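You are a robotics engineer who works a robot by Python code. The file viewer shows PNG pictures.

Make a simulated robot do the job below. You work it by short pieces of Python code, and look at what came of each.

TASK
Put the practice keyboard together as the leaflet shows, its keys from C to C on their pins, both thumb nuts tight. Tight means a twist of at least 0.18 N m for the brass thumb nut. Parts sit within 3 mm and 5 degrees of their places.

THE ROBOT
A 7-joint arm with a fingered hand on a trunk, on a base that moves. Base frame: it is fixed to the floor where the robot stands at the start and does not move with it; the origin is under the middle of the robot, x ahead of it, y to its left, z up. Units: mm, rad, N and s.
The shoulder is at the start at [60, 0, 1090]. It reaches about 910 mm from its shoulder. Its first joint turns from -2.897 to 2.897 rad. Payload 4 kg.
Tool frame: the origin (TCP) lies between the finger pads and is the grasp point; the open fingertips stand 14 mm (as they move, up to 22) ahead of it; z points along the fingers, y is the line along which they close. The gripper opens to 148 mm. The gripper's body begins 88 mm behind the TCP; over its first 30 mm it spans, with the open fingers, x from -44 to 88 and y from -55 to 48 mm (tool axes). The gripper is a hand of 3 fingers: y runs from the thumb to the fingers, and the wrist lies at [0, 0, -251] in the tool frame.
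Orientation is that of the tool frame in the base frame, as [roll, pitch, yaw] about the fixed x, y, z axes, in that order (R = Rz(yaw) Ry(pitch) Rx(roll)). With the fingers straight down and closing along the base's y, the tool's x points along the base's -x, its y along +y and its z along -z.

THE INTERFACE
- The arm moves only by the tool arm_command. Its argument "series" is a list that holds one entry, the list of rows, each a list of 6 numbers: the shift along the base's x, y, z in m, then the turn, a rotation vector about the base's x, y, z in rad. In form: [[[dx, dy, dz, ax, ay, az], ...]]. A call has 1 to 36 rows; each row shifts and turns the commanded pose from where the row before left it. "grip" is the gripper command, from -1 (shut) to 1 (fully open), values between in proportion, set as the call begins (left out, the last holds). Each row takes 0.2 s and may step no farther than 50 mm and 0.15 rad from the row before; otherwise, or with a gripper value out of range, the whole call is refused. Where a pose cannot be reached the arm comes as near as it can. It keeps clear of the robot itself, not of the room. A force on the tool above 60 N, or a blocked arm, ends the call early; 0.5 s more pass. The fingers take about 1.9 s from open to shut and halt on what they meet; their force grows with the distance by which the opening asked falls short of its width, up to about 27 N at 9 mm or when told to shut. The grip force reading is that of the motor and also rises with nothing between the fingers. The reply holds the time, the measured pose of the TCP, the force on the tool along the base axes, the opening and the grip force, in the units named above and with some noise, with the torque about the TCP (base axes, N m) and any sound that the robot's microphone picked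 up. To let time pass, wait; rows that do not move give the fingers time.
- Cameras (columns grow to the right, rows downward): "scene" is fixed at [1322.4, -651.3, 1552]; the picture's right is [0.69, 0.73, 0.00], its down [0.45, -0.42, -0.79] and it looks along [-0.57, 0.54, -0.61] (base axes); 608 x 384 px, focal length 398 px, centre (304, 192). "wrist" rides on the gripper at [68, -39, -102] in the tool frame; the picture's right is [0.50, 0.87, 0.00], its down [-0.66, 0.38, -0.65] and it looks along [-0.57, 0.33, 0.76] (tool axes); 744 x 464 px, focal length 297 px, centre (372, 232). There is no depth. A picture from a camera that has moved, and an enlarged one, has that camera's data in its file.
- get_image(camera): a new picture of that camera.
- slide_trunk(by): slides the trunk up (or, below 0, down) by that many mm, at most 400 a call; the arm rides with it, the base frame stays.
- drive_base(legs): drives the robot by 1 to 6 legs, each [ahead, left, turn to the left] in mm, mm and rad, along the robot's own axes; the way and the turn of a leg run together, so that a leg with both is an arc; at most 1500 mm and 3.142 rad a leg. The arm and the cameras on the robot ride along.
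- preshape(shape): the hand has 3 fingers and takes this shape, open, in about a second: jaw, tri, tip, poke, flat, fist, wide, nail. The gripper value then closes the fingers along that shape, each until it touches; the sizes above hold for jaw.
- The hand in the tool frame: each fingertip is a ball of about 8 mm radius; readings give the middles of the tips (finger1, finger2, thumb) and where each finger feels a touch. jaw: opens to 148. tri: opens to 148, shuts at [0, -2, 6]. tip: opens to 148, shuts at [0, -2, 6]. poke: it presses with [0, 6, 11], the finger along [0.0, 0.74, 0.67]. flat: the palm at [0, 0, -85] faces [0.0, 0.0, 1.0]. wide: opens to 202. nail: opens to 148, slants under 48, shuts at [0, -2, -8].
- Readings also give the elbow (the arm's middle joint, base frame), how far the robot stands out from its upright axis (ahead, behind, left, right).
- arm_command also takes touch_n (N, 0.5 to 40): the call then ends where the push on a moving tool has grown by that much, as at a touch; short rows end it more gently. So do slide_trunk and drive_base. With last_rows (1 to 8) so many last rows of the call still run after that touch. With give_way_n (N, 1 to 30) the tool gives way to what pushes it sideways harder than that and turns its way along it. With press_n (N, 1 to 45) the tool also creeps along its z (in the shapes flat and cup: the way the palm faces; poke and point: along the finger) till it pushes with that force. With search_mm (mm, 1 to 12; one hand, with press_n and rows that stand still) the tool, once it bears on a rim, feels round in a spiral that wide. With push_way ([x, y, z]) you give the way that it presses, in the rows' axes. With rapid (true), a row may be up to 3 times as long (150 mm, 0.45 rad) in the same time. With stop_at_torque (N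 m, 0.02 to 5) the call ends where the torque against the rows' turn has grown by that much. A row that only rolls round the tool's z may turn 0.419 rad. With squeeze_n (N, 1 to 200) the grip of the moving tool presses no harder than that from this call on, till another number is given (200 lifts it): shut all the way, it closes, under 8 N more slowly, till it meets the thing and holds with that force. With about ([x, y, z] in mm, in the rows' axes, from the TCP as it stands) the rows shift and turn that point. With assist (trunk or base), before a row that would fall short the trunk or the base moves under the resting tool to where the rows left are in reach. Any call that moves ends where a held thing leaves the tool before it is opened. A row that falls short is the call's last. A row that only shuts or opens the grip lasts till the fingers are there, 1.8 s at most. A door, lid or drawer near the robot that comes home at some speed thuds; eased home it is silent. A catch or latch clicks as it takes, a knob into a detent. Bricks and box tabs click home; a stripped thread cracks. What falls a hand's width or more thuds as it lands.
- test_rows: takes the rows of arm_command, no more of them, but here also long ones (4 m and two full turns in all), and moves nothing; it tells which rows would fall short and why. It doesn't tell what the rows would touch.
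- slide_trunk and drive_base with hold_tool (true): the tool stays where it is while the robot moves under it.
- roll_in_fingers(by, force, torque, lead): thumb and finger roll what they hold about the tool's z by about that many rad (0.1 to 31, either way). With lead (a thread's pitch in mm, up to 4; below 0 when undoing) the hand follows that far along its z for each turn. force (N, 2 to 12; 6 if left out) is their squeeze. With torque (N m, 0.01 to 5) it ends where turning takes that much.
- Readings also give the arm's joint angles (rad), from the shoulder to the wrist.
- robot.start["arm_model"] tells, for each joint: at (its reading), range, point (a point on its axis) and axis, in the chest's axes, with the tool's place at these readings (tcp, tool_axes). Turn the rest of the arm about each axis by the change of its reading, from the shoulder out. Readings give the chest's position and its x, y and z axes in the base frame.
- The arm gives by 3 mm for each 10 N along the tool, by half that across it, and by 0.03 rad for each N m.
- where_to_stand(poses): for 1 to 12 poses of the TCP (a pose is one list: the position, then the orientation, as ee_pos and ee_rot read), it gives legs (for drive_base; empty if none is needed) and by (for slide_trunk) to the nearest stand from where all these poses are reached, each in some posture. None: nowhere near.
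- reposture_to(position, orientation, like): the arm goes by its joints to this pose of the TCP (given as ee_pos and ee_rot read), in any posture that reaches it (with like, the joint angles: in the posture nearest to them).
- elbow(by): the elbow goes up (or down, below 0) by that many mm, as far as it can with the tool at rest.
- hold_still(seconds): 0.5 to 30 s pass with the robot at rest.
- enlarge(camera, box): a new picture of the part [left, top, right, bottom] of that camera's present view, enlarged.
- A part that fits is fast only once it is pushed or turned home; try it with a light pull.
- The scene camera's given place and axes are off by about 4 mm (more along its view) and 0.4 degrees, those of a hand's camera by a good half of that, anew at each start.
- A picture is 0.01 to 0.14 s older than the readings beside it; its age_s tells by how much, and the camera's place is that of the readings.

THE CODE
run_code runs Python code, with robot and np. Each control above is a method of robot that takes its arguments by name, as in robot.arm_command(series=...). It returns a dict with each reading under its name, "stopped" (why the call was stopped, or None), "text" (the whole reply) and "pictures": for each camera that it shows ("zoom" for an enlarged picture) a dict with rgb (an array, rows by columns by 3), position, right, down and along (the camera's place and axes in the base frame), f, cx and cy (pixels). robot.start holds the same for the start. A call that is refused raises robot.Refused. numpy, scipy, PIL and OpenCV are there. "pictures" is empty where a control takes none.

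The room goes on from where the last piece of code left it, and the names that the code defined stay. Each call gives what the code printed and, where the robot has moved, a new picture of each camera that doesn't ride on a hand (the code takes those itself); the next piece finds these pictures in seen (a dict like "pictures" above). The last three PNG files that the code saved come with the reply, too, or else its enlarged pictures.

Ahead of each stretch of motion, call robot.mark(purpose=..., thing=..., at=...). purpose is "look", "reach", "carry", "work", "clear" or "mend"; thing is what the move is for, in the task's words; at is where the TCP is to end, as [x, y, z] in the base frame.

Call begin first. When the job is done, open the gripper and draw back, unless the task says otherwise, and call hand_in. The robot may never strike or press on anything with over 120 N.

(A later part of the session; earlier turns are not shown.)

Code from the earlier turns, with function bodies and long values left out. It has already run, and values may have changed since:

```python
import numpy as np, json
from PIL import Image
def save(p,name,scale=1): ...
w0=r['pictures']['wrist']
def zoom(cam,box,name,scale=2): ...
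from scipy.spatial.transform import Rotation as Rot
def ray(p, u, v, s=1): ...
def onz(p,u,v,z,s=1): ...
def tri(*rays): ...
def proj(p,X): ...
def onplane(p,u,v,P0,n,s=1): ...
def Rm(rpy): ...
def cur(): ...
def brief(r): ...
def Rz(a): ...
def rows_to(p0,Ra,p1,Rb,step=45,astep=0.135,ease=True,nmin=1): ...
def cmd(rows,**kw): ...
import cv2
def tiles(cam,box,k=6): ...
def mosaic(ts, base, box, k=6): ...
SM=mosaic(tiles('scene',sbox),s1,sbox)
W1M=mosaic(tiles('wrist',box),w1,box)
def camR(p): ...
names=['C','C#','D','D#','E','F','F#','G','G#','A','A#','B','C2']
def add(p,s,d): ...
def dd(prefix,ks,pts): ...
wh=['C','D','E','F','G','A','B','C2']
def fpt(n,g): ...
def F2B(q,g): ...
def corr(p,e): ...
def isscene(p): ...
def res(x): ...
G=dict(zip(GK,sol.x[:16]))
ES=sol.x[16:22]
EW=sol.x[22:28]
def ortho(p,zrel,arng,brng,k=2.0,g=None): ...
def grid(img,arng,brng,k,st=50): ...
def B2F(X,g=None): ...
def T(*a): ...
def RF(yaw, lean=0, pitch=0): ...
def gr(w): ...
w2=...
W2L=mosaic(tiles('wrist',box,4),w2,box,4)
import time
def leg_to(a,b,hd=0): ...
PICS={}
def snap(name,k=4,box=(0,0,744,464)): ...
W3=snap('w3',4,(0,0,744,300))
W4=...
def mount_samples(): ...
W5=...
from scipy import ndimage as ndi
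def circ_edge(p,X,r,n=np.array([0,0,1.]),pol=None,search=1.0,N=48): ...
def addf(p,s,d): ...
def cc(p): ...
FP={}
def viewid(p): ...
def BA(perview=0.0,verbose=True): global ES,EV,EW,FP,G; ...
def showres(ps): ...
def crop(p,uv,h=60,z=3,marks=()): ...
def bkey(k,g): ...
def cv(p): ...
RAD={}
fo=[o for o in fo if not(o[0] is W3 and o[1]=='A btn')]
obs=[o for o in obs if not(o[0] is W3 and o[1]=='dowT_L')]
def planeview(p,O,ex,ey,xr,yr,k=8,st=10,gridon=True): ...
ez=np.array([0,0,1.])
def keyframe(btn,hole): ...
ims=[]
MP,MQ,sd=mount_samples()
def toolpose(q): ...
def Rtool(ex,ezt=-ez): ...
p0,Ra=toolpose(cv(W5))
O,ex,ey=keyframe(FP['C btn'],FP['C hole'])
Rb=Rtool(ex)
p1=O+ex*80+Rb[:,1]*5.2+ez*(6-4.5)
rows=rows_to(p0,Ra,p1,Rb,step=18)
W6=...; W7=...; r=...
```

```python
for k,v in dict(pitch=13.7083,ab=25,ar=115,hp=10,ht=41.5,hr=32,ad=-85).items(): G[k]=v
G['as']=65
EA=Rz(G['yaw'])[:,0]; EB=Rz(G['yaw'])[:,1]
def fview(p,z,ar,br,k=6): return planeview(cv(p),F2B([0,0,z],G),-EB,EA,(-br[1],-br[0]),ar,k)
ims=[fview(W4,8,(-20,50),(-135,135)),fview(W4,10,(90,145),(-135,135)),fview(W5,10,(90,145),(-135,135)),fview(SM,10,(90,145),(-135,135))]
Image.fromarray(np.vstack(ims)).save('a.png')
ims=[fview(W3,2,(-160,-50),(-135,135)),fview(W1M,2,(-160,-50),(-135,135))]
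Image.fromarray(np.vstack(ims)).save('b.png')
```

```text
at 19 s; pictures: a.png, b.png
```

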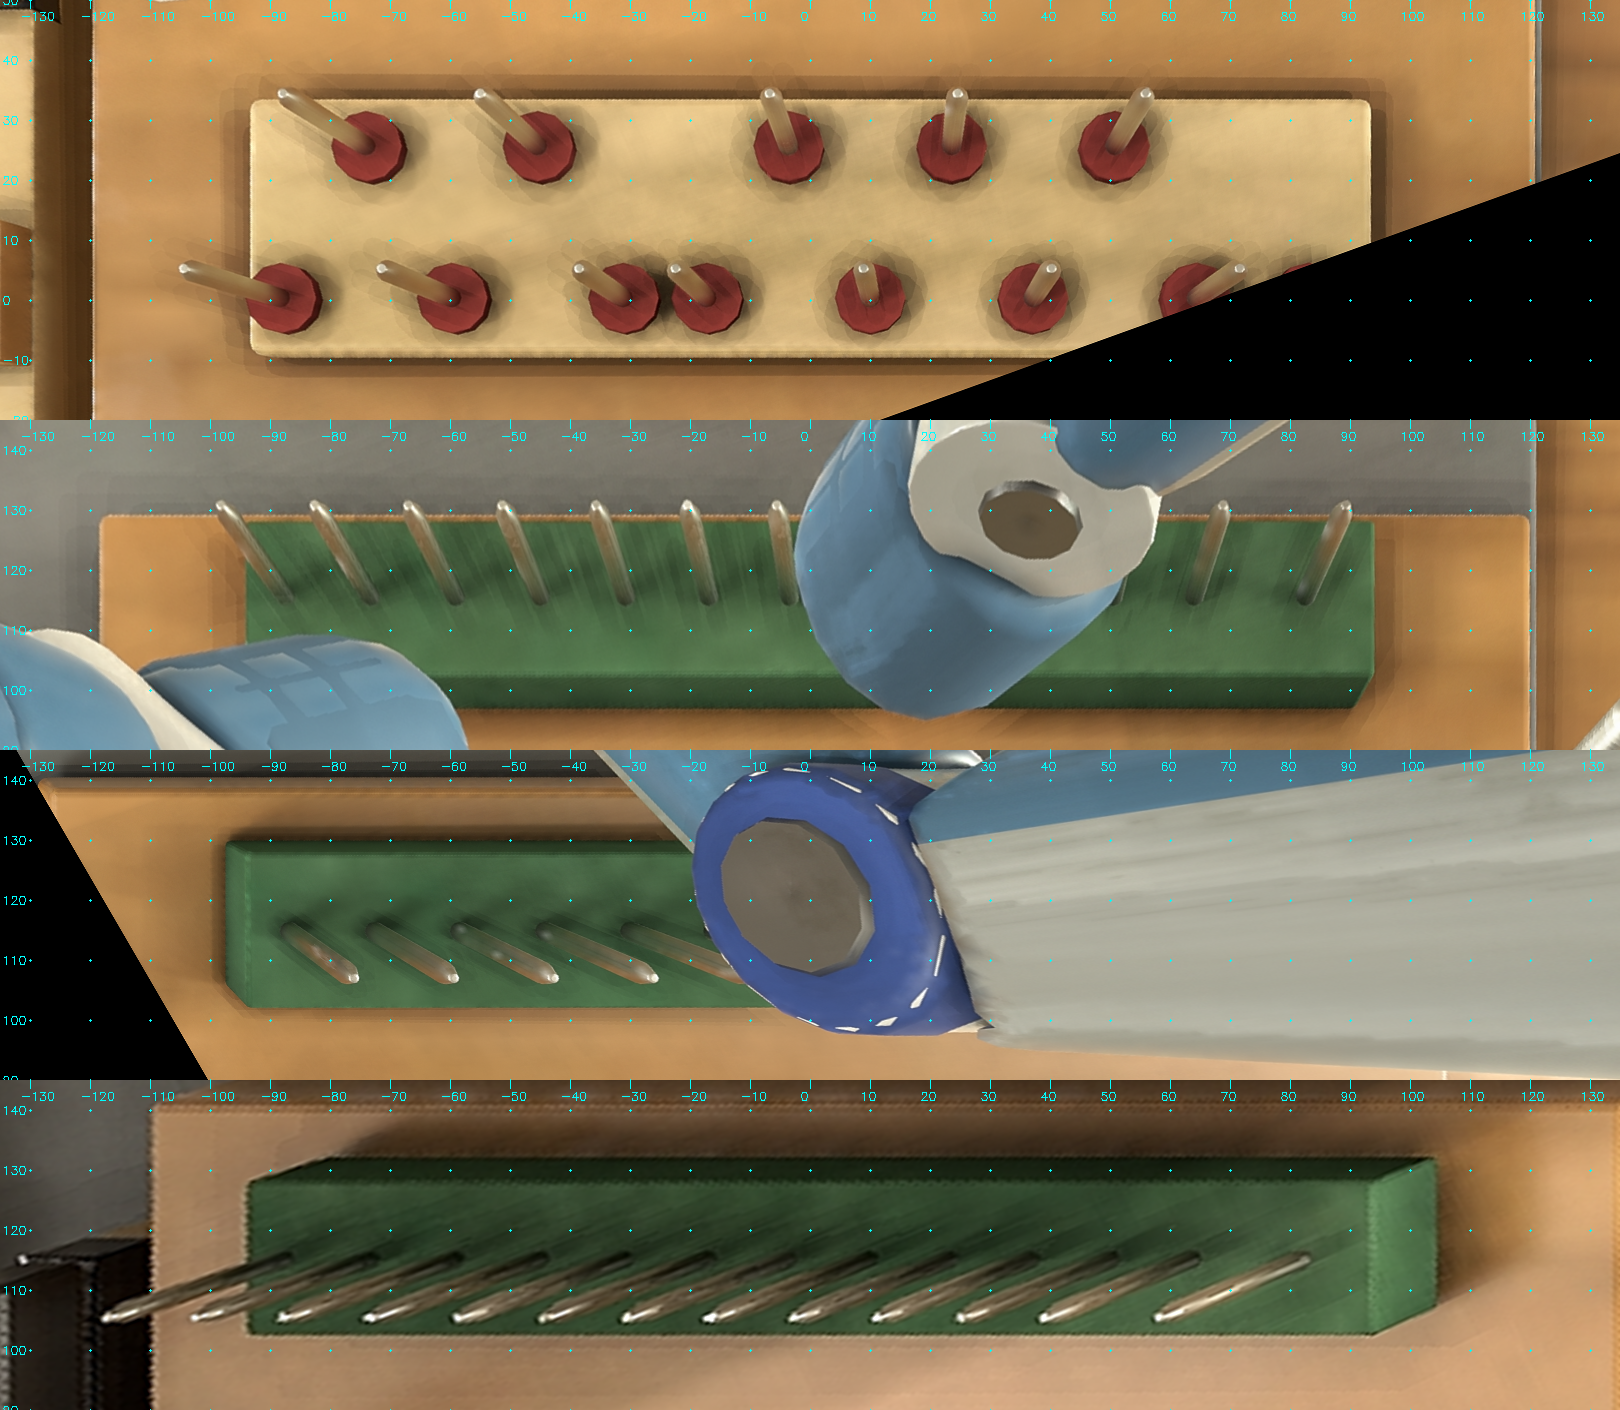

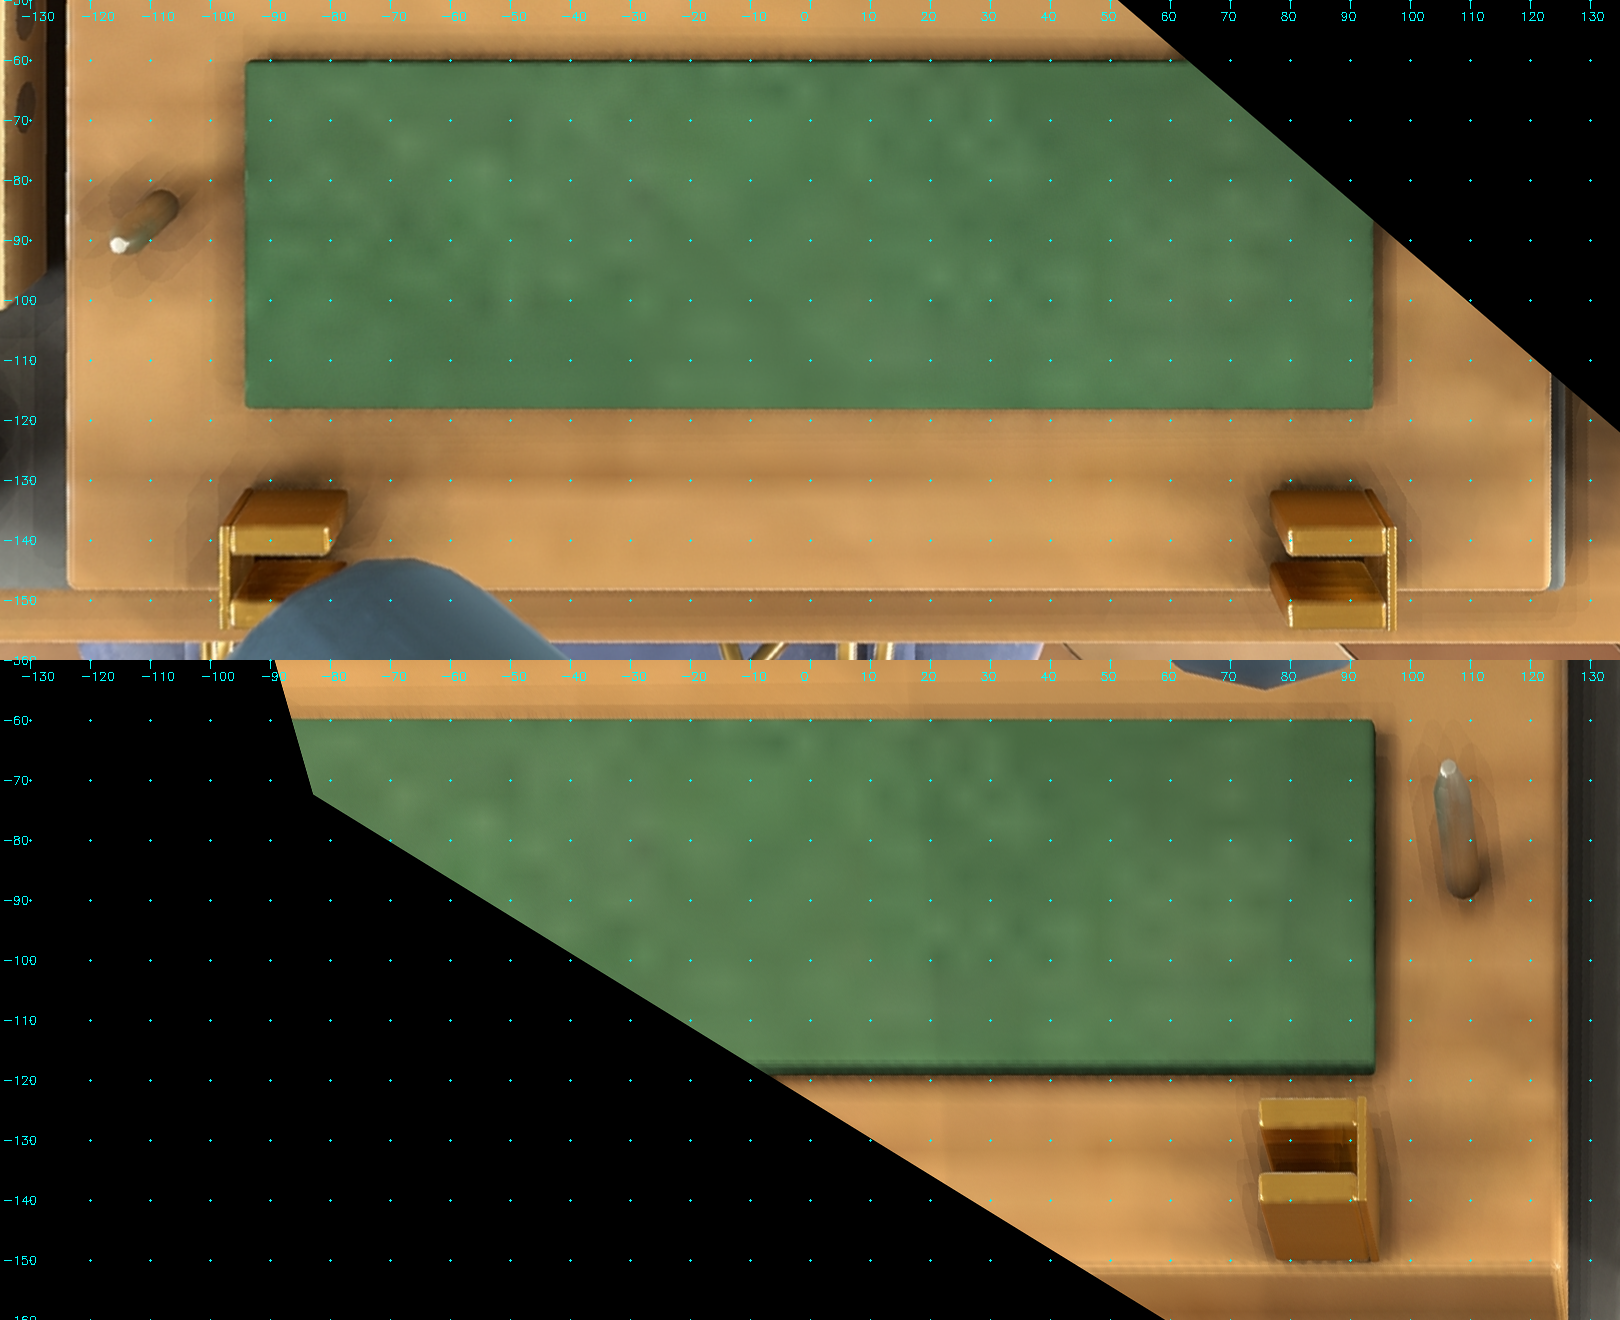

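```python
def camtool(p):
    """camera p with pose expressed in the tool frame"""
    q=dict(p); R=MQ@Rot.from_rotvec(EW[3:]/1000).as_matrix(); q['position']=MP+MQ@EW[:3]; q['right'],q['down'],q['along']=R.T; return q
for p,s,kn,dj in ((w0,1.5,(206,298),(232,184)),(w2,2,(398,405),(583,364)),(W7,.6,(521,496),(733,449))):
    q=camtool(p); print(onplane(q,*kn,np.array([10.,0,0]),np.array([1.,0,0]),s),onplane(q,*dj,np.array([7.,0,0]),np.array([1.,0,0]),s))
```

```text
[ 10.   -65.83 -49.81] [  7.   -79.45 -15.23]
[ 10.   -55.16 -43.7 ] [  7.   -35.97 -13.69]
[ 10.   -51.11 -42.69] [  7.   -30.82 -12.95]
at 19 s; pictures: none, as the robot has not moved
```

```python
def finger_spheres(tips):
    out=[]
    for t in np.array(tips,float):
        r=np.hypot(t[0],t[1]); u=np.array([t[0],t[1],0])/r
        kn=u*np.interp(r,[8,19,26,50,82],[45,51,55,62,66])+ez*np.interp(r,[8,26,82],[-42,-44,-50])
        dj=u*np.interp(r,[8,19,26,82],[22.5,31,36,79])+ez*np.interp(r,[8,26,82],[-12,-13.7,-15])
        ch=[(u*38-88*ez,12),(kn,11),(dj,8.5),(t,8.3)]
        for (A,ra),(B,rb) in zip(ch[:-1],ch[1:]):
            for s in np.linspace(0,1,10): out.append(np.r_[A+(B-A)*s,ra+(rb-ra)*s])
        out.append(np.r_[kn,13.5])
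    return np.array(out)
def hand_occl(p,uv,marg=1.5):
    """True where pixel uv of picture p is covered by the hand"""
    q=camtool(p); sp=finger_spheres(p['r']['fingertips'])
    d=np.array(q['along'])+np.outer((uv[:,0]-p['cx'])/p['f'],q['right'])+np.outer((uv[:,1]-p['cy'])/p['f'],q['down']); yn=(uv[:,1]-p['cy'])/p['f']
    d/=np.linalg.norm(d,axis=1)[:,None]; c=sp[:,:3]-q['position']; t=d@c.T
    return (((c**2).sum(1)[None]-t**2<(sp[:,3]+marg)**2)&(t>0)).any(1)|(yn>0.55)
def box_hit(P,C,bx,sh=0.25):
    lo=np.array(bx[0::2])+sh; hi=np.array(bx[1::2])-sh; D=C-P; D=np.where(np.abs(D)<1e-9,1e-9,D)
    t1=(lo-P)/D; t2=(hi-P)/D; tn=np.minimum(t1,t2).max(1); tf=np.maximum(t1,t2).min(1)
    return (tn<tf)&(tf>0)&(tn<1)
def seg(A,B,st=2.,trim=1.2):
    A=np.array(A,float);B=np.array(B,float);L=np.linalg.norm(B-A); n=max(1,int((L-2*trim)/st)); s=(trim+(np.arange(n)+.5)*(L-2*trim)/n)/L
    return A+np.outer(s,B-A),np.tile((B-A)/L,(n,1))
def box_edges(bx,C,st=2.,skip=(),wi=0.35):
    """visible edges of a box from C; silhouettes weigh 1, inner edges wi"""
    out=[]; lim=np.array(bx,float).reshape(3,2)
    vis={(ax,s):(C[ax]>lim[ax,1] if s else C[ax]<lim[ax,0]) for ax in range(3) for s in (0,1)}
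    for ax in range(3):
        o1,o2=[i for i in range(3) if i!=ax]
        for s1 in (0,1):
            for s2 in (0,1):
                nv=int(vis[o1,s1])+int(vis[o2,s2])
                if nv==0 or (o1,s1) in skip or (o2,s2) in skip: continue
                A=np.zeros(3);A[o1]=lim[o1,s1];A[o2]=lim[o2,s2];B=A.copy();A[ax]=lim[ax,0];B[ax]=lim[ax,1]
                if lim[ax,1]-lim[ax,0]<4: continue
                P,T_=seg(A,B,st); out.append((P,T_,np.full(len(P),1. if nv==1 else wi)))
    return out
def circ(c,r,n=24,w=1.,sel=None):
    th=(np.arange(n)+.5)*2*np.pi/n; D=np.c_[np.cos(th),np.sin(th),np.zeros(n)]; T_=np.c_[-np.sin(th),np.cos(th),np.zeros(n)]
    m=np.ones(n,bool) if sel is None else sel(D)
    return (np.array(c,float)+D*r)[m],T_[m],np.full(m.sum(),w)
def cyl(c,r,z0,z1,C,st=2.,w=1.):
    d=(C-np.r_[c,0])[:2]; d/=np.linalg.norm(d); n=np.array([-d[1],d[0]]); out=[]
    for s in(-1,1):
        P,T_=seg(np.r_[c+s*r*n,z0],np.r_[c+s*r*n,z1],st,0.); out.append((P,T_,np.full(len(P),w)))
    return out
def pack(L,C,boxes):
    P=np.vstack([l[0] for l in L]);T_=np.vstack([l[1] for l in L]);W=np.concatenate([l[2] for l in L]); I=np.concatenate([np.full(len(l[0]),i) for i,l in enumerate(L)]); m=np.ones(len(P),bool)
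    for b in boxes: m&=~box_hit(P,C,b)
    return P[m],T_[m],W[m],I[m]
BLK=dict(x0=-83.,x1=-23.,h=12.,w=10.)
def key_boxes(k):
    if '#' in k or k[0]=='K':
        w=12.43/2; return [(-83,130,-w,w,-18,0),(13,37,-w,w,0,9),(BLK['x0'],BLK['x1'],-BLK['w']/2,BLK['w']/2,0,BLK['h'])]
    i=names.index(k); w=(13.1 if i<5 else 22.5 if i==12 else 12.43)/2; j=wh.index(k); hc=94-23.5*(j+.5)-bkey(k,G)
    return [(-85.2,130,-w,w,-18,0),(-12,12,-w,w,0,9),(-130,-85,hc-11.25,hc+11.25,-18,0.4),(-85.2,-23,-w,w,-1,0.4)]
def key_model(k):
    B=key_boxes(k); blk=len(B)==3
    def f(C):
        b=B[0]; L=box_edges((-22,)+b[1:],C,skip=[(0,0)])+box_edges(B[1],C,st=1.,skip=[(2,0)])
        if blk: L+=[(l[0],l[1],l[2]*.5) for l in box_edges((b[0],-24)+b[2:],C,skip=[(0,1),(2,1)])]
        else: L+=box_edges((-84,-24,b[2],b[3],-18,.4),C,skip=[(0,0),(0,1)])+box_edges(B[2],C,skip=[(0,1)])+[circ((-117,(B[2][2]+B[2][3])/2,.5),7.45,24)]
        L+=[circ((25 if blk else 0,0,9),2.72,32,1.5),circ((115,0,0),2.42,32,1.5)]
        return pack(L,C,B)
    return f
FB=dict(rail=(-8,33,-94,94,0,7.5),rear=(102,128,-94,94,0,10),front=(-118,-60,-94,94,0,2))
PLACED={}
def frame_model():
    def f(C):
        L=[]
        for n,b in FB.items(): L+=[(l[0],l[1],l[2]*(.3 if n=='rail' else .6)) for l in box_edges(b,C,st=4.,wi=0.)]
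        for k in names:
            c=np.array([25. if '#' in k else 0,bkey(k,G)]); d=np.r_[C[:2]-c,0]; d/=np.linalg.norm(d)
            L+=[circ(np.r_[c,10],5.85,24,1.,lambda D:(D@d<0)&(D@d>-.85)),circ(np.r_[c,7.8],5.85,24,1.,lambda D:D@d>0)]
            L+=cyl(c,1.7,14,38,C,3.,.4)+cyl(np.array([115,c[1]]),1.55,13,29,C,2.,.7)
        for s in(-1,1): L+=cyl(np.array([65,s*G['bs']]),3.,4,50,C,4.,.4)
        boxes=list(FB.values())
        for k in PLACED:
            if k in names: boxes+=[(b[0],b[1],b[2]+bkey(k,G)-1,b[3]+bkey(k,G)+1,b[4]+28,b[5]+28.5) for b in key_boxes(k)]
            else: boxes+=PLACED[k]
        return pack([l for l in L if len(l[0])],C,boxes)
    return f
def fimg(p):
    if '_f' not in p: p['_f']=cv2.GaussianBlur(np.asarray(p['rgb']).astype(np.float32),(0,0),0.8)
    if '_g' not in p: p['_g']=np.sqrt(p['_f']/255.)*255
    return p['_g']
def measure(p,q,model,pose,s,occ=(),marg=1.5):
    O,R=pose; C=R.T@(np.array(q['position'])-O); P,T_,W,I=model(C)
    X=O+P@R.T; zc=(X-q['position'])@q['along']; uv=proj(q,X); h,w=p['rgb'].shape[:2]
    m=(zc>20)&(uv[:,0]>6)&(uv[:,1]>6)&(uv[:,0]<w-6)&(uv[:,1]<h-6)&(W>0)
    if 'r' in p: m&=~hand_occl(p,uv,marg)
    for (O2,R2),bs in occ:
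        for b in bs: m&=~box_hit((X-O2)@R2,R2.T@(np.array(q['position'])-O2),b,-1.2)
    P,T_,W,I,X,uv,zc=P[m],T_[m],W[m],I[m],X[m],uv[m],zc[m]
    if len(P)==0: return None
    t=proj(q,X+T_@R.T*.1)-uv; t/=np.linalg.norm(t,axis=1)[:,None]; n=np.c_[-t[:,1],t[:,0]]
    off=np.arange(-s-2,s+2.01,.5); img=fimg(p); pr=0
    for dt in(-3,-1.5,0,1.5,3):
        pts=uv[:,None]+n[:,None]*off[None,:,None]+t[:,None]*dt*.6-.5
        pr=pr+cv2.remap(img,pts[...,0].astype(np.float32),pts[...,1].astype(np.float32),cv2.INTER_LINEAR,borderMode=cv2.BORDER_REPLICATE)/5
    g=np.linalg.norm(ndi.gaussian_filter1d(pr,1.6,axis=1,order=1),axis=2)*2
    pk=np.zeros_like(g,bool); pk[:,1:-1]=(g[:,1:-1]>=g[:,:-2])&(g[:,1:-1]>g[:,2:])
    sc=np.sqrt(g)*np.exp(-.5*(off/(s*.8))**2)*pk; j=np.clip(sc.argmax(1),1,len(off)-2); i=np.arange(len(j))
    a,b,c=g[i,j-1],g[i,j],g[i,j+1]; d=off[j]+.5*np.clip(.5*(a-c)/np.minimum(a-2*b+c,-1e-6),-1,1)
    W=W*np.clip((b-1.0)/5,0,1)*(sc.max(1)>0)
    return dict(P=P,uv=uv,n=n,d=d,W=W,I=I,tgt=uv+n*d[:,None],zc=zc)
def dpose(pose,x,c):
    O,R=pose; R2=R@Rot.from_rotvec(np.asarray(x[3:6])/1000).as_matrix(); return O+R@(np.asarray(c)+x[:3])-R2@np.asarray(c),R2
def fit(views,model,pose,sig,ss=(14,10,7,5,3,3),c=(50,0,0),occ=(),marg=1.5):
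    """views: list of (picture, camera); sig: prior on [x,y,z mm, rx,ry,rz mrad] in the object's axes"""
    x=np.zeros(6); sig=np.array(sig,float)
    for s in ss:
        Ms=[(q,measure(p,q,model,dpose(pose,x,c),s*p['f']/1189 if p['f']<1189 else s,occ,marg)) for p,q in views]; Ms=[(q,M) for q,M in Ms if M]
        def e(x):
            O,R=dpose(pose,x,c); return np.concatenate([((proj(q,O+M['P']@R.T)-M['tgt'])*M['n']).sum(1) for q,M in Ms])
        W=np.concatenate([M['W'] for q,M in Ms])
        for it in range(6):
            e0=e(x); J=np.stack([(e(x+np.eye(6)[i]*.01)-e0)/.01 for i in range(6)],1)
            w=W/(1+(e0/max(.7,s/4))**2)/4
            H=J.T@(J*w[:,None])+np.diag(1/sig**2); x=x-np.linalg.solve(H,J.T@(w*e0)+x/sig**2)
    e0=e(x); ps=dpose(pose,x,c)
    return ps,dict(x=x,sd=np.sqrt(np.diag(np.linalg.inv(H))),n=int((W>.1).sum()),med=float(np.median(np.abs(e0[W>.1]))),inl=float((np.abs(e0[W>.1])<1.5).mean()),Ms=Ms)
def overlay(p,items,box=None,z=1.):
    im=np.asarray(p['rgb']).astype(np.uint8)
    if box is None: box=(0,0,im.shape[1],im.shape[0])
    box=[int(b) for b in box]
    im=np.array(Image.fromarray(im).crop(box).resize((int((box[2]-box[0])*z),int((box[3]-box[1])*z)),Image.LANCZOS))
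    for uv,col in items:
        for u,v in uv: cv2.circle(im,(int(round(((u-box[0])*z-.5)*16)),int(round(((v-box[1])*z-.5)*16))),18,col,-1,cv2.LINE_AA,4)
    return im
def dots(info,pose,i=0):
    q,M=info['Ms'][i]; uv=proj(q,pose[0]+M['P']@pose[1].T); ok=(np.abs(((uv-M['tgt'])*M['n']).sum(1))<1.5)&(M['W']>.05)
    return [(uv[ok],(0,255,0)),(uv[~ok],(255,0,255))]
def FPOSE(): return np.array([G['x'],G['y'],G['z']]),Rz(G['yaw'])
def register(p,occ=(),sig=(.5,.5,.5,1.5,1.5,1.5),ss=(10,7,5,3,3)):
    """camera of picture p corrected by the frame's edges"""
    q=corr(p,EW); O,R=FPOSE(); c=R.T@(q['position']-O)
    (O2,R2),info=fit([(p,q)],frame_model(),(O,R),sig,ss,c,occ)
    D=R@R2.T; q2=dict(q); q2['position']=O+D@(q['position']-O2)
    for k in('right','down','along'): q2[k]=D@q[k]
    p['q']=q2; info['pose']=(O2,R2); return q2,info
def show(info): return 'x %s sd %s n %d med %.2f inl %.2f'%(info['x'],info['sd'],info['n'],info['med'],info['inl'])
for n in('w3','w4','w5','w7'):
    q,inf=register(PICS[n]); print(n,show(inf))
    if n=='w4': Image.fromarray(overlay(W4,dots(inf,inf['pose']),(600,0,2200,1000),1)).save('a.png')
O,ex,ey=keyframe(FP['C btn'],FP['C hole']); K0=(O,np.c_[ex,ey,ez])
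K5,i5=fit([(W5,W5['q'])],key_model('C'),K0,(2,2,2,30,20,20)); print('w5',show(i5))
K7,i7=fit([(W7,W7['q'])],key_model('C'),K0,(2,2,2,60,20,20),ss=(25,20,14,10,7,5,3,3)); print('w7',show(i7))
Image.fromarray(overlay(W7,dots(i7,K7)+dots(inf,inf['pose']),(400,250,1900,1600),1)).save('b.png')
```

```text
w3 x [-0.26 -0.16  0.31 -0.57  0.98  0.63] sd [0.32 0.33 0.27 1.02 1.   0.78] n 375 med 0.49 inl 0.84
w4 x [-0.11 -0.05  0.16 -0.01  0.31 -0.02] sd [0.24 0.25 0.19 1.03 1.04 0.46] n 728 med 0.74 inl 0.78
w5 x [-0.19 -0.04  0.07 -0.05  0.6  -0.46] sd [0.18 0.18 0.27 1.   1.23 0.47] n 237 med 1.01 inl 0.74
w7 x [-0.25  0.35 -0.07  0.28  0.13 -0.57] sd [0.18 0.23 0.36 1.35 1.4  1.06] n 70 med 1.02 inl 0.60
w5 x [ 0.21  0.04  0.14 -5.95  0.86  0.27] sd [0.07 0.04 0.17 2.38 1.27 0.36] n 448 med 0.35 inl 0.97
w7 x [   0.3     3.22    4.35 -208.96  -78.1    19.06] sd [0.17 0.09 0.24 3.38 2.33 0.56] n 381 med 1.36 inl 0.51
at 19 s; pictures: a.png, b.png
```

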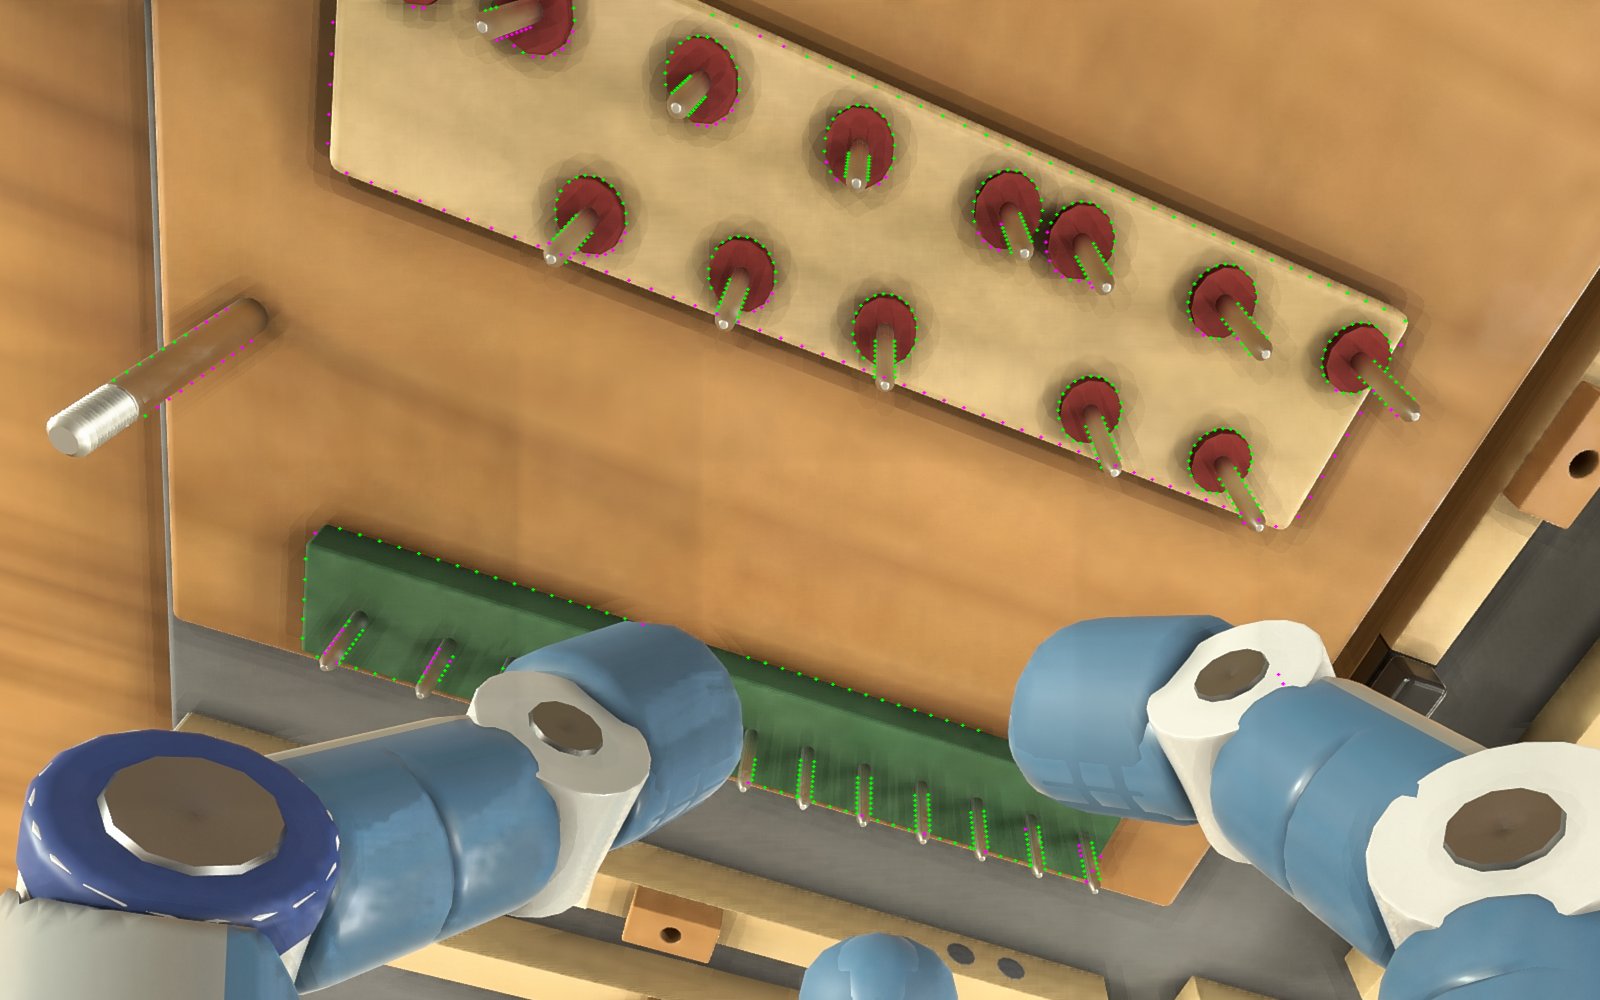

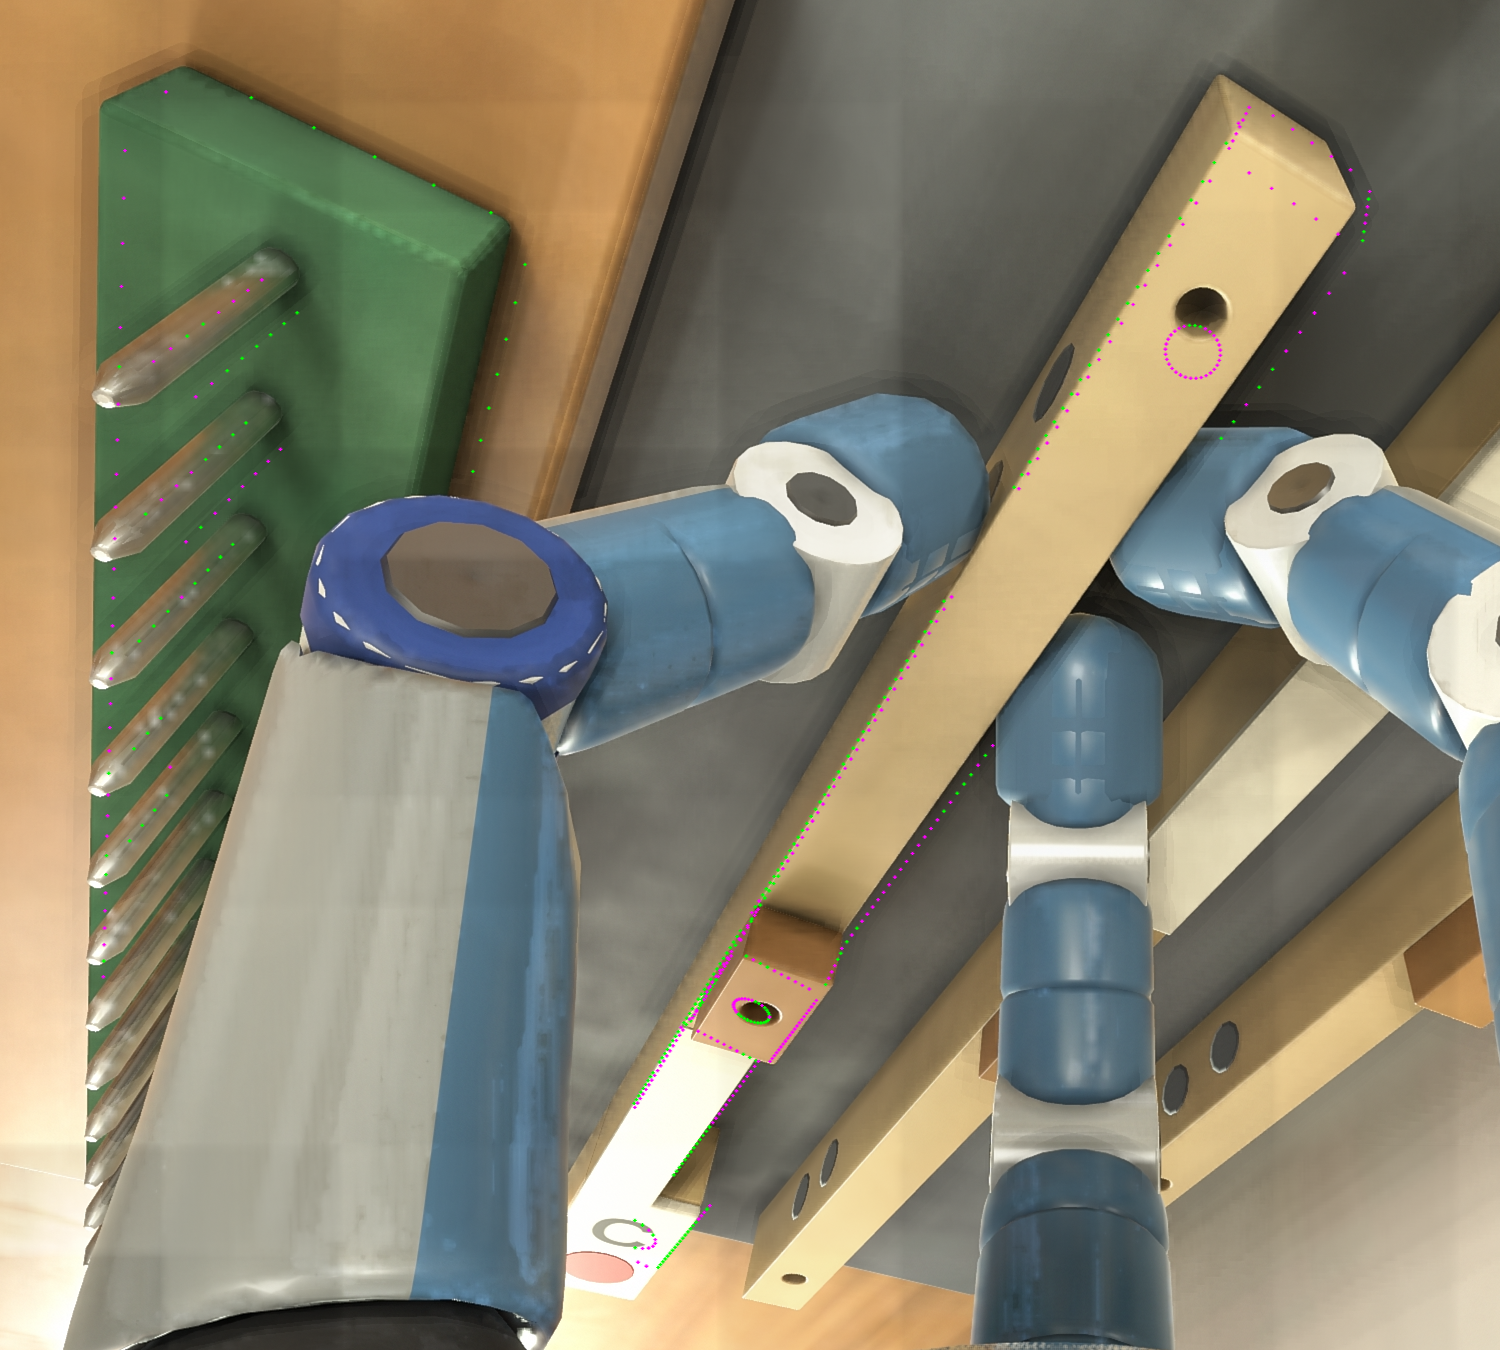

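```python
def gimg(p):
    if '_t' not in p:
        im=cv2.GaussianBlur(fimg(p),(0,0),1.0); gx=cv2.Sobel(im,cv2.CV_32F,1,0)/8; gy=cv2.Sobel(im,cv2.CV_32F,0,1)/8
        a=(gx*gx).sum(2); b=(gx*gy).sum(2); c=(gy*gy).sum(2); m=np.sqrt(a+c)+1e-6; s=np.clip((m-.7)/5,0,1)/m**2
        p['_t']=cv2.GaussianBlur(np.dstack([(a-c)*s,2*b*s]),(0,0),1.5)
    return p['_t']
def coarse(p,q,model,pose,rng,c=(50,0,0),occ=(),N=5000,pw=0.08,seed=0):
    M=measure(p,q,model,pose,3,occ,3.); O,R=pose; C=R.T@(np.array(q['position'])-O)
    P=M['P']; n=M['n']; n2=np.c_[n[:,0]**2-n[:,1]**2,2*n[:,0]*n[:,1]]
    # weigh by length in the picture
    w=1/M['zc']; w/=w.sum(); g=gimg(p); h,wd=g.shape[:2]; rng=np.array(rng,float)
    def uvof(x): O2,R2=dpose(pose,x,c); return proj(q,O2+P@R2.T)
    u0=uvof(np.zeros(6)); J=np.stack([(uvof(np.eye(6)[i]*.1)-u0)/.1 for i in range(6)],0)
    def score(X):
        U=u0[None]+np.einsum('ki,ind->knd',X,J); iu=np.clip(U[...,0].astype(int),0,wd-1); iv=np.clip(U[...,1].astype(int),0,h-1)
        return (np.clip((g[iv,iu]*n2[None]).sum(2),0,None)@w)*(1-pw*((X/rng)**2).mean(1))
    rs=np.random.RandomState(seed); X=np.vstack([np.zeros((1,6)),rs.randn(N,6)*rng*.5]); sc=score(X)
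    for it in range(9):
        top=X[np.argsort(-sc)[:60]]; Xn=top[rs.randint(0,60,2000)]+rs.randn(2000,6)*rng*.2*.72**it+(top[rs.randint(0,60,2000)]-top[rs.randint(0,60,2000)])*.3*rs.rand(2000,1)
        X=np.vstack([top,Xn]); sc=score(X)
    return X[sc.argmax()],sc.max()
def fit2(views,model,pose,sig,c=(50,0,0),occ=(),k=3,ss=(6,4,3,3)):
    x,sc=coarse(*views[0],model,pose,np.array(sig)*k/1.5,c,occ)
    ps,info=fit(views,model,pose,sig,ss,c,occ,x0=x); info['sc']=sc; return ps,info
def fit(views,model,pose,sig,ss=(14,10,7,5,3,3),c=(50,0,0),occ=(),marg=1.5,x0=None):
    x=np.zeros(6) if x0 is None else np.array(x0,float); sig=np.array(sig,float)
    for s in ss:
        Ms=[(q,measure(p,q,model,dpose(pose,x,c),s,occ,marg)) for p,q in views]; Ms=[(q,M) for q,M in Ms if M]
        def e(x):
            O,R=dpose(pose,x,c); return np.concatenate([((proj(q,O+M['P']@R.T)-M['tgt'])*M['n']).sum(1) for q,M in Ms])
        W=np.concatenate([M['W'] for q,M in Ms])
        for it in range(6):
            e0=e(x); J=np.stack([(e(x+np.eye(6)[i]*.01)-e0)/.01 for i in range(6)],1)
            w=W/(1+(e0/max(.9,s/4))**2)/4
            H=J.T@(J*w[:,None])+np.diag(1/sig**2); x=x-np.linalg.solve(H,J.T@(w*e0)+x/sig**2)
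    e0=e(x); ps=dpose(pose,x,c)
    return ps,dict(x=x,sd=np.sqrt(np.diag(np.linalg.inv(H))),n=int((W>.1).sum()),med=float(np.median(np.abs(e0[W>.1]))),inl=float((np.abs(e0[W>.1])<1.5).mean()),Ms=Ms,H=H)
def register(p,occ=(),sig=(1.2,1.2,1.2,2.5,2.5,2.5),model=None):
    q=corr(p,EW); O,R=FPOSE(); c=R.T@(q['position']-O)
    (O2,R2),info=fit2([(p,q)],model or frame_model(),(O,R),sig,c,occ,k=4)
    D=R@R2.T; q2={k:v for k,v in q.items() if k[0]!='_'}; q2['position']=O+D@(q['position']-O2)
    for k in('right','down','along'): q2[k]=D@q[k]
    p['q']=q2; info['pose']=(O2,R2); return q2,info
FB['rail']=(-8,32.6,-93.6,93.6,0,7.5)
for n in('w3','w4','w5','w6','w7'):
    t0=time.time(); q,inf=register(PICS[n]); print(n,show(inf),round(inf['sc'],2),round(time.time()-t0,1),'\n   tool',B2F(toolpose(q)[0]),'by cam',B2F(toolpose(corr(PICS[n],EW))[0]),'read',B2F(PICS[n]['r']['ee_pos']))
K6,i6=fit2([(W6,W6['q'])],key_model('C'),K0,(2,2,1,40,10,20)); print('w6',show(i6))
K7,i7=fit2([(W7,W7['q'])],key_model('C'),K0,(2,2,1,40,10,20)); print('w7',show(i7))
Image.fromarray(overlay(W7,dots(i7,K7)+dots(inf,inf['pose']),(400,250,1900,1600),1)).save('b.png')
```

```text
w3 x [-0.37 -0.11  0.61 -0.84  0.45  1.17] sd [0.54 0.56 0.31 1.69 1.71 0.77] n 373 med 0.45 inl 0.91 0.78 5.1 
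   tool [-45.61  50.51 220.54] by cam [-46.09  50.23 221.13] read [-46.57  49.91 220.96]
w4 x [-0.1  -0.03  0.23 -0.13  0.5  -0.05] sd [0.34 0.35 0.23 1.43 1.48 0.47] n 724 med 0.76 inl 0.84 0.73 4.6 
   tool [ 44.31   9.59 138.42] by cam [ 44.15   9.55 138.61] read [ 44.31   9.52 138.86]
w5 x [-0.15 -0.04 -0.12 -0.57  0.87 -0.55] sd [0.25 0.21 0.4  1.26 1.94 0.45] n 237 med 0.82 inl 0.85 0.79 3.5 
   tool [199.12  79.86  54.75] by cam [198.84  79.74  54.64] read [197.41  78.91  54.66]
w6 x [-1.98  0.47  0.01  0.09  0.52 -0.33] sd [0.32 0.39 0.53 2.29 2.36 1.1 ] n 70 med 0.37 inl 0.91 0.78 0.4 
   tool [191.09  80.68  -2.21] by cam [189.03  81.15  -2.23] read [190.63  79.55  -2.64]
w7 x [-1.92  0.42 -0.11 -0.07  0.61 -0.45] sd [0.2  0.2  0.33 1.67 2.11 0.58] n 122 med 0.36 inl 0.86 0.75 6.1 
   tool [191.3   80.8   -1.89] by cam [189.28  81.2   -2.03] read [190.88  79.67  -2.34]
w6 x [ 0.56 -0.26  0.79 -8.96  2.64 -0.97] sd [0.12 0.08 0.22 3.71 3.11 1.12] n 453 med 0.27 inl 0.98
w7 x [ 0.35  1.29  0.41 -6.5   5.67  7.76] sd [0.08 0.05 0.13 2.12 1.91 0.64] n 413 med 0.46 inl 0.94
at 19 s; pictures: b.png
```

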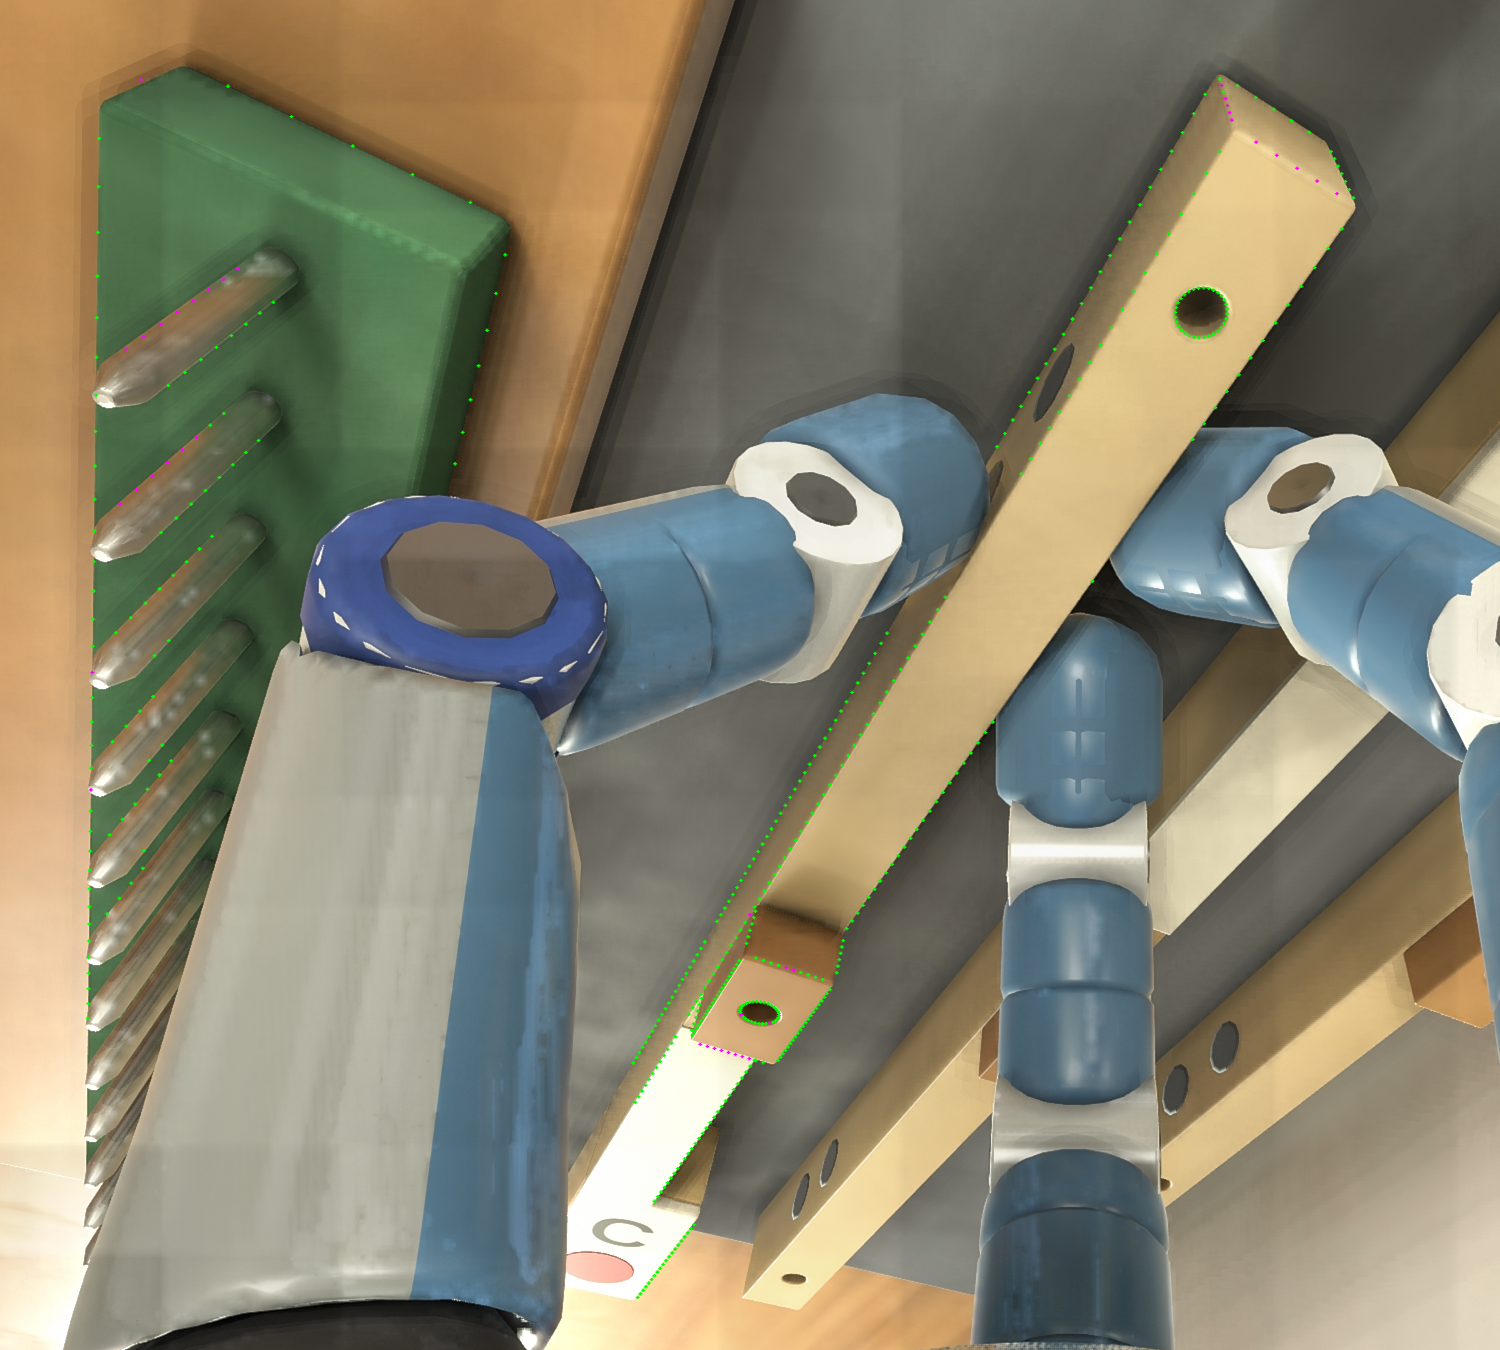

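```python
def path(wps,step=36,astep=0.125,sm=0.55):
    P=[np.array(w[0],float) for w in wps]; Q=[Rot.from_matrix(w[1]) for w in wps]; ts=[0]
    for i in range(1,len(wps)):
        st=wps[i][2] if len(wps[i])>2 else step
        ts.append(ts[-1]+max(np.linalg.norm(P[i]-P[i-1])/st,(Q[i]*Q[i-1].inv()).magnitude()/astep,1e-3))
    n=max(1,int(np.ceil(ts[-1]+2*sm))); pad=sm; sc=(n-2*pad)/ts[-1] if n>2*pad else 1; ts=np.array(ts)*sc+pad
    tt=np.arange(-60,n*20+61)/20; tc=np.clip(tt,ts[0],ts[-1])
    from scipy.spatial.transform import Slerp
    pp=np.stack([np.interp(tc,ts,np.array(P)[:,j]) for j in range(3)],1); qq=Slerp(ts,Rot.concatenate(Q))(tc).as_quat()
    for i in range(1,len(qq)):
        if qq[i]@qq[i-1]<0: qq[i]*=-1
    pp=ndi.gaussian_filter1d(pp,sm*20,axis=0,mode='nearest')[60:-60:20]; qq=ndi.gaussian_filter1d(qq,sm*20,axis=0,mode='nearest')[60:-60:20]
    pp[0]=P[0];pp[-1]=P[-1]; qq[0]=Q[0].as_quat(); qq[-1]=Q[-1].as_quat(); qq=Rot.from_quat(qq)
    return [list(np.r_[(pp[i+1]-pp[i])/1000,(qq[i+1]*qq[i].inv()).as_rotvec()]) for i in range(n)]
def mul(A,B): return A[0]+A[1]@B[0],A[1]@B[1]
def inv(A): return -A[1].T@A[0],A[1].T
def inF(A):
    O,R=mul(inv(FPOSE()),A); return O,Rot.from_matrix(R).as_rotvec()*1000
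def keytarget(k,z,db=0.,dyaw=0.): return mul(FPOSE(),(np.array([0,bkey(k,G)+db,z]),Rz(dyaw)))
def keyerr(k,K):
    O,R=mul(inv(FPOSE()),K); xb=25 if '#' in k else 0
    b=O+R@[xb,0,-18]-[xb,bkey(k,G),0]; r=O+R@[115,0,-18]-[115,bkey(k,G),0]; f=O+R@[-83 if '#' in k else -130,0,-18]-[0,bkey(k,G),0]
    return 'bal %s rear %s front b,z %s rot %s'%(b,r,f[1:],Rot.from_matrix(R).as_rotvec()*1000)
def go(wps,test=True,step=36,astep=0.125,sm=0.55,**kw):
    rows=path(wps,step,astep,sm)
    if test:
        t=robot.test_rows(series=[rows[:36]])['text']
        if 'every row' not in t: raise RuntimeError(t)
    r=cmd(rows[:36],**kw)
    if len(rows)>36 and not r['stopped']: r=cmd(rows[36:])
    print('   rows',len(rows),'joints',r['joint angles']); return r
TP=toolpose(W7['q']); HK=mul(inv(TP),K7); print('key in tool',HK[0],Rot.from_matrix(HK[1]@np.diag([1,-1,-1])).as_rotvec()*1000)
Tg=mul(keytarget('C',41.5+18+6),inv(HK))
up=(TP[0]+ez*75,TP[1],25)
Rmid=Rot.from_matrix(Tg[1]@TP[1].T).as_rotvec()
def between(A,B,s,z=None):
    R=Rot.from_rotvec(Rot.from_matrix(B[1]@A[1].T).as_rotvec()*s).as_matrix()@A[1]; p=A[0]+(B[0]-A[0])*s
    if z is not None: p=np.r_[p[:2],G['z']+z]
    return p,R
wps=[TP,up,between(TP,Tg,.2,105),between(TP,Tg,.93,100),(Tg[0]+ez*20,Tg[1]),(Tg[0],Tg[1],15)]
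robot.mark(purpose='carry',thing='low C key',at=list(Tg[0]))
r=go(wps); print(r['fingertips'],r.get('touch'))
def look(name,k,box=(40,0,620,420),kk=4,hk=None,sig=(.7,.7,.7,15,15,8),img=True,model=None,boxes=None,c=(70,0,0)):
    global TP,HK,KP,LP
    p=snap(name,kk,box); LP=p; q=corr(p,EW); model=model or key_model(k); boxes=boxes or key_boxes(k)
    K0=mul(toolpose(q),hk or HK)
    K,ik=fit2([(p,q)],model,K0,sig,c=c); HK=mul(inv(toolpose(q)),K)
    q2,inf=register(p,occ=[(K,boxes)]); TP=toolpose(q2); KP=mul(TP,HK)
    print('part ',show(ik),round(ik['sc'],2)); print('frame',show(inf),round(inf['sc'],2))
    if k in names: print(keyerr(k,KP))
    if img: Image.fromarray(overlay(p,dots(ik,K)+dots(inf,inf['pose']),None,.6*4/kk)).save('a.png')
    return p
W8=look('w8','C')
```

```text
key in tool [-80.47  -6.03   0.04] [-8.15 -5.39 -4.61]
t 22.9 pos [712.0, 78.8, 916.0] rot [-3.137, -0.007, 0.358] F [0.4, 12.3, 1.3] M [-0.12, -0.08, 0.67] w 16.6 gf 11.6 stop None
   rows 18 joints [0.222, 0.63, 0.192, 1.634, -0.136, 0.885, 1.574]
[[19.3, -4.4, 3.8], [14.9, 5.1, -9.6], [0.4, -21.9, 7.4]] [[15.2, -4.5, 3.1], [13.0, 4.1, -1.9], [4.4, -23.3, 2.7]]
part  x [-1.17  1.41  1.45 10.94 33.34 -3.5 ] sd [0.41 0.16 0.48 6.89 6.33 2.18] n 111 med 1.75 inl 0.47 0.11
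frame x [-1.27 -4.5  -0.24 -4.78 -0.33 -5.5 ] sd [0.31 0.4  0.42 1.84 1.37 1.28] n 151 med 0.82 inl 0.76 0.72
bal [ 0.48  6.53 51.78] rear [ 0.39  9.07 47.92] front b,z [ 3.66 56.14] rot [12.   33.69 21.88]
at 23 s; pictures: scene, a.png
```

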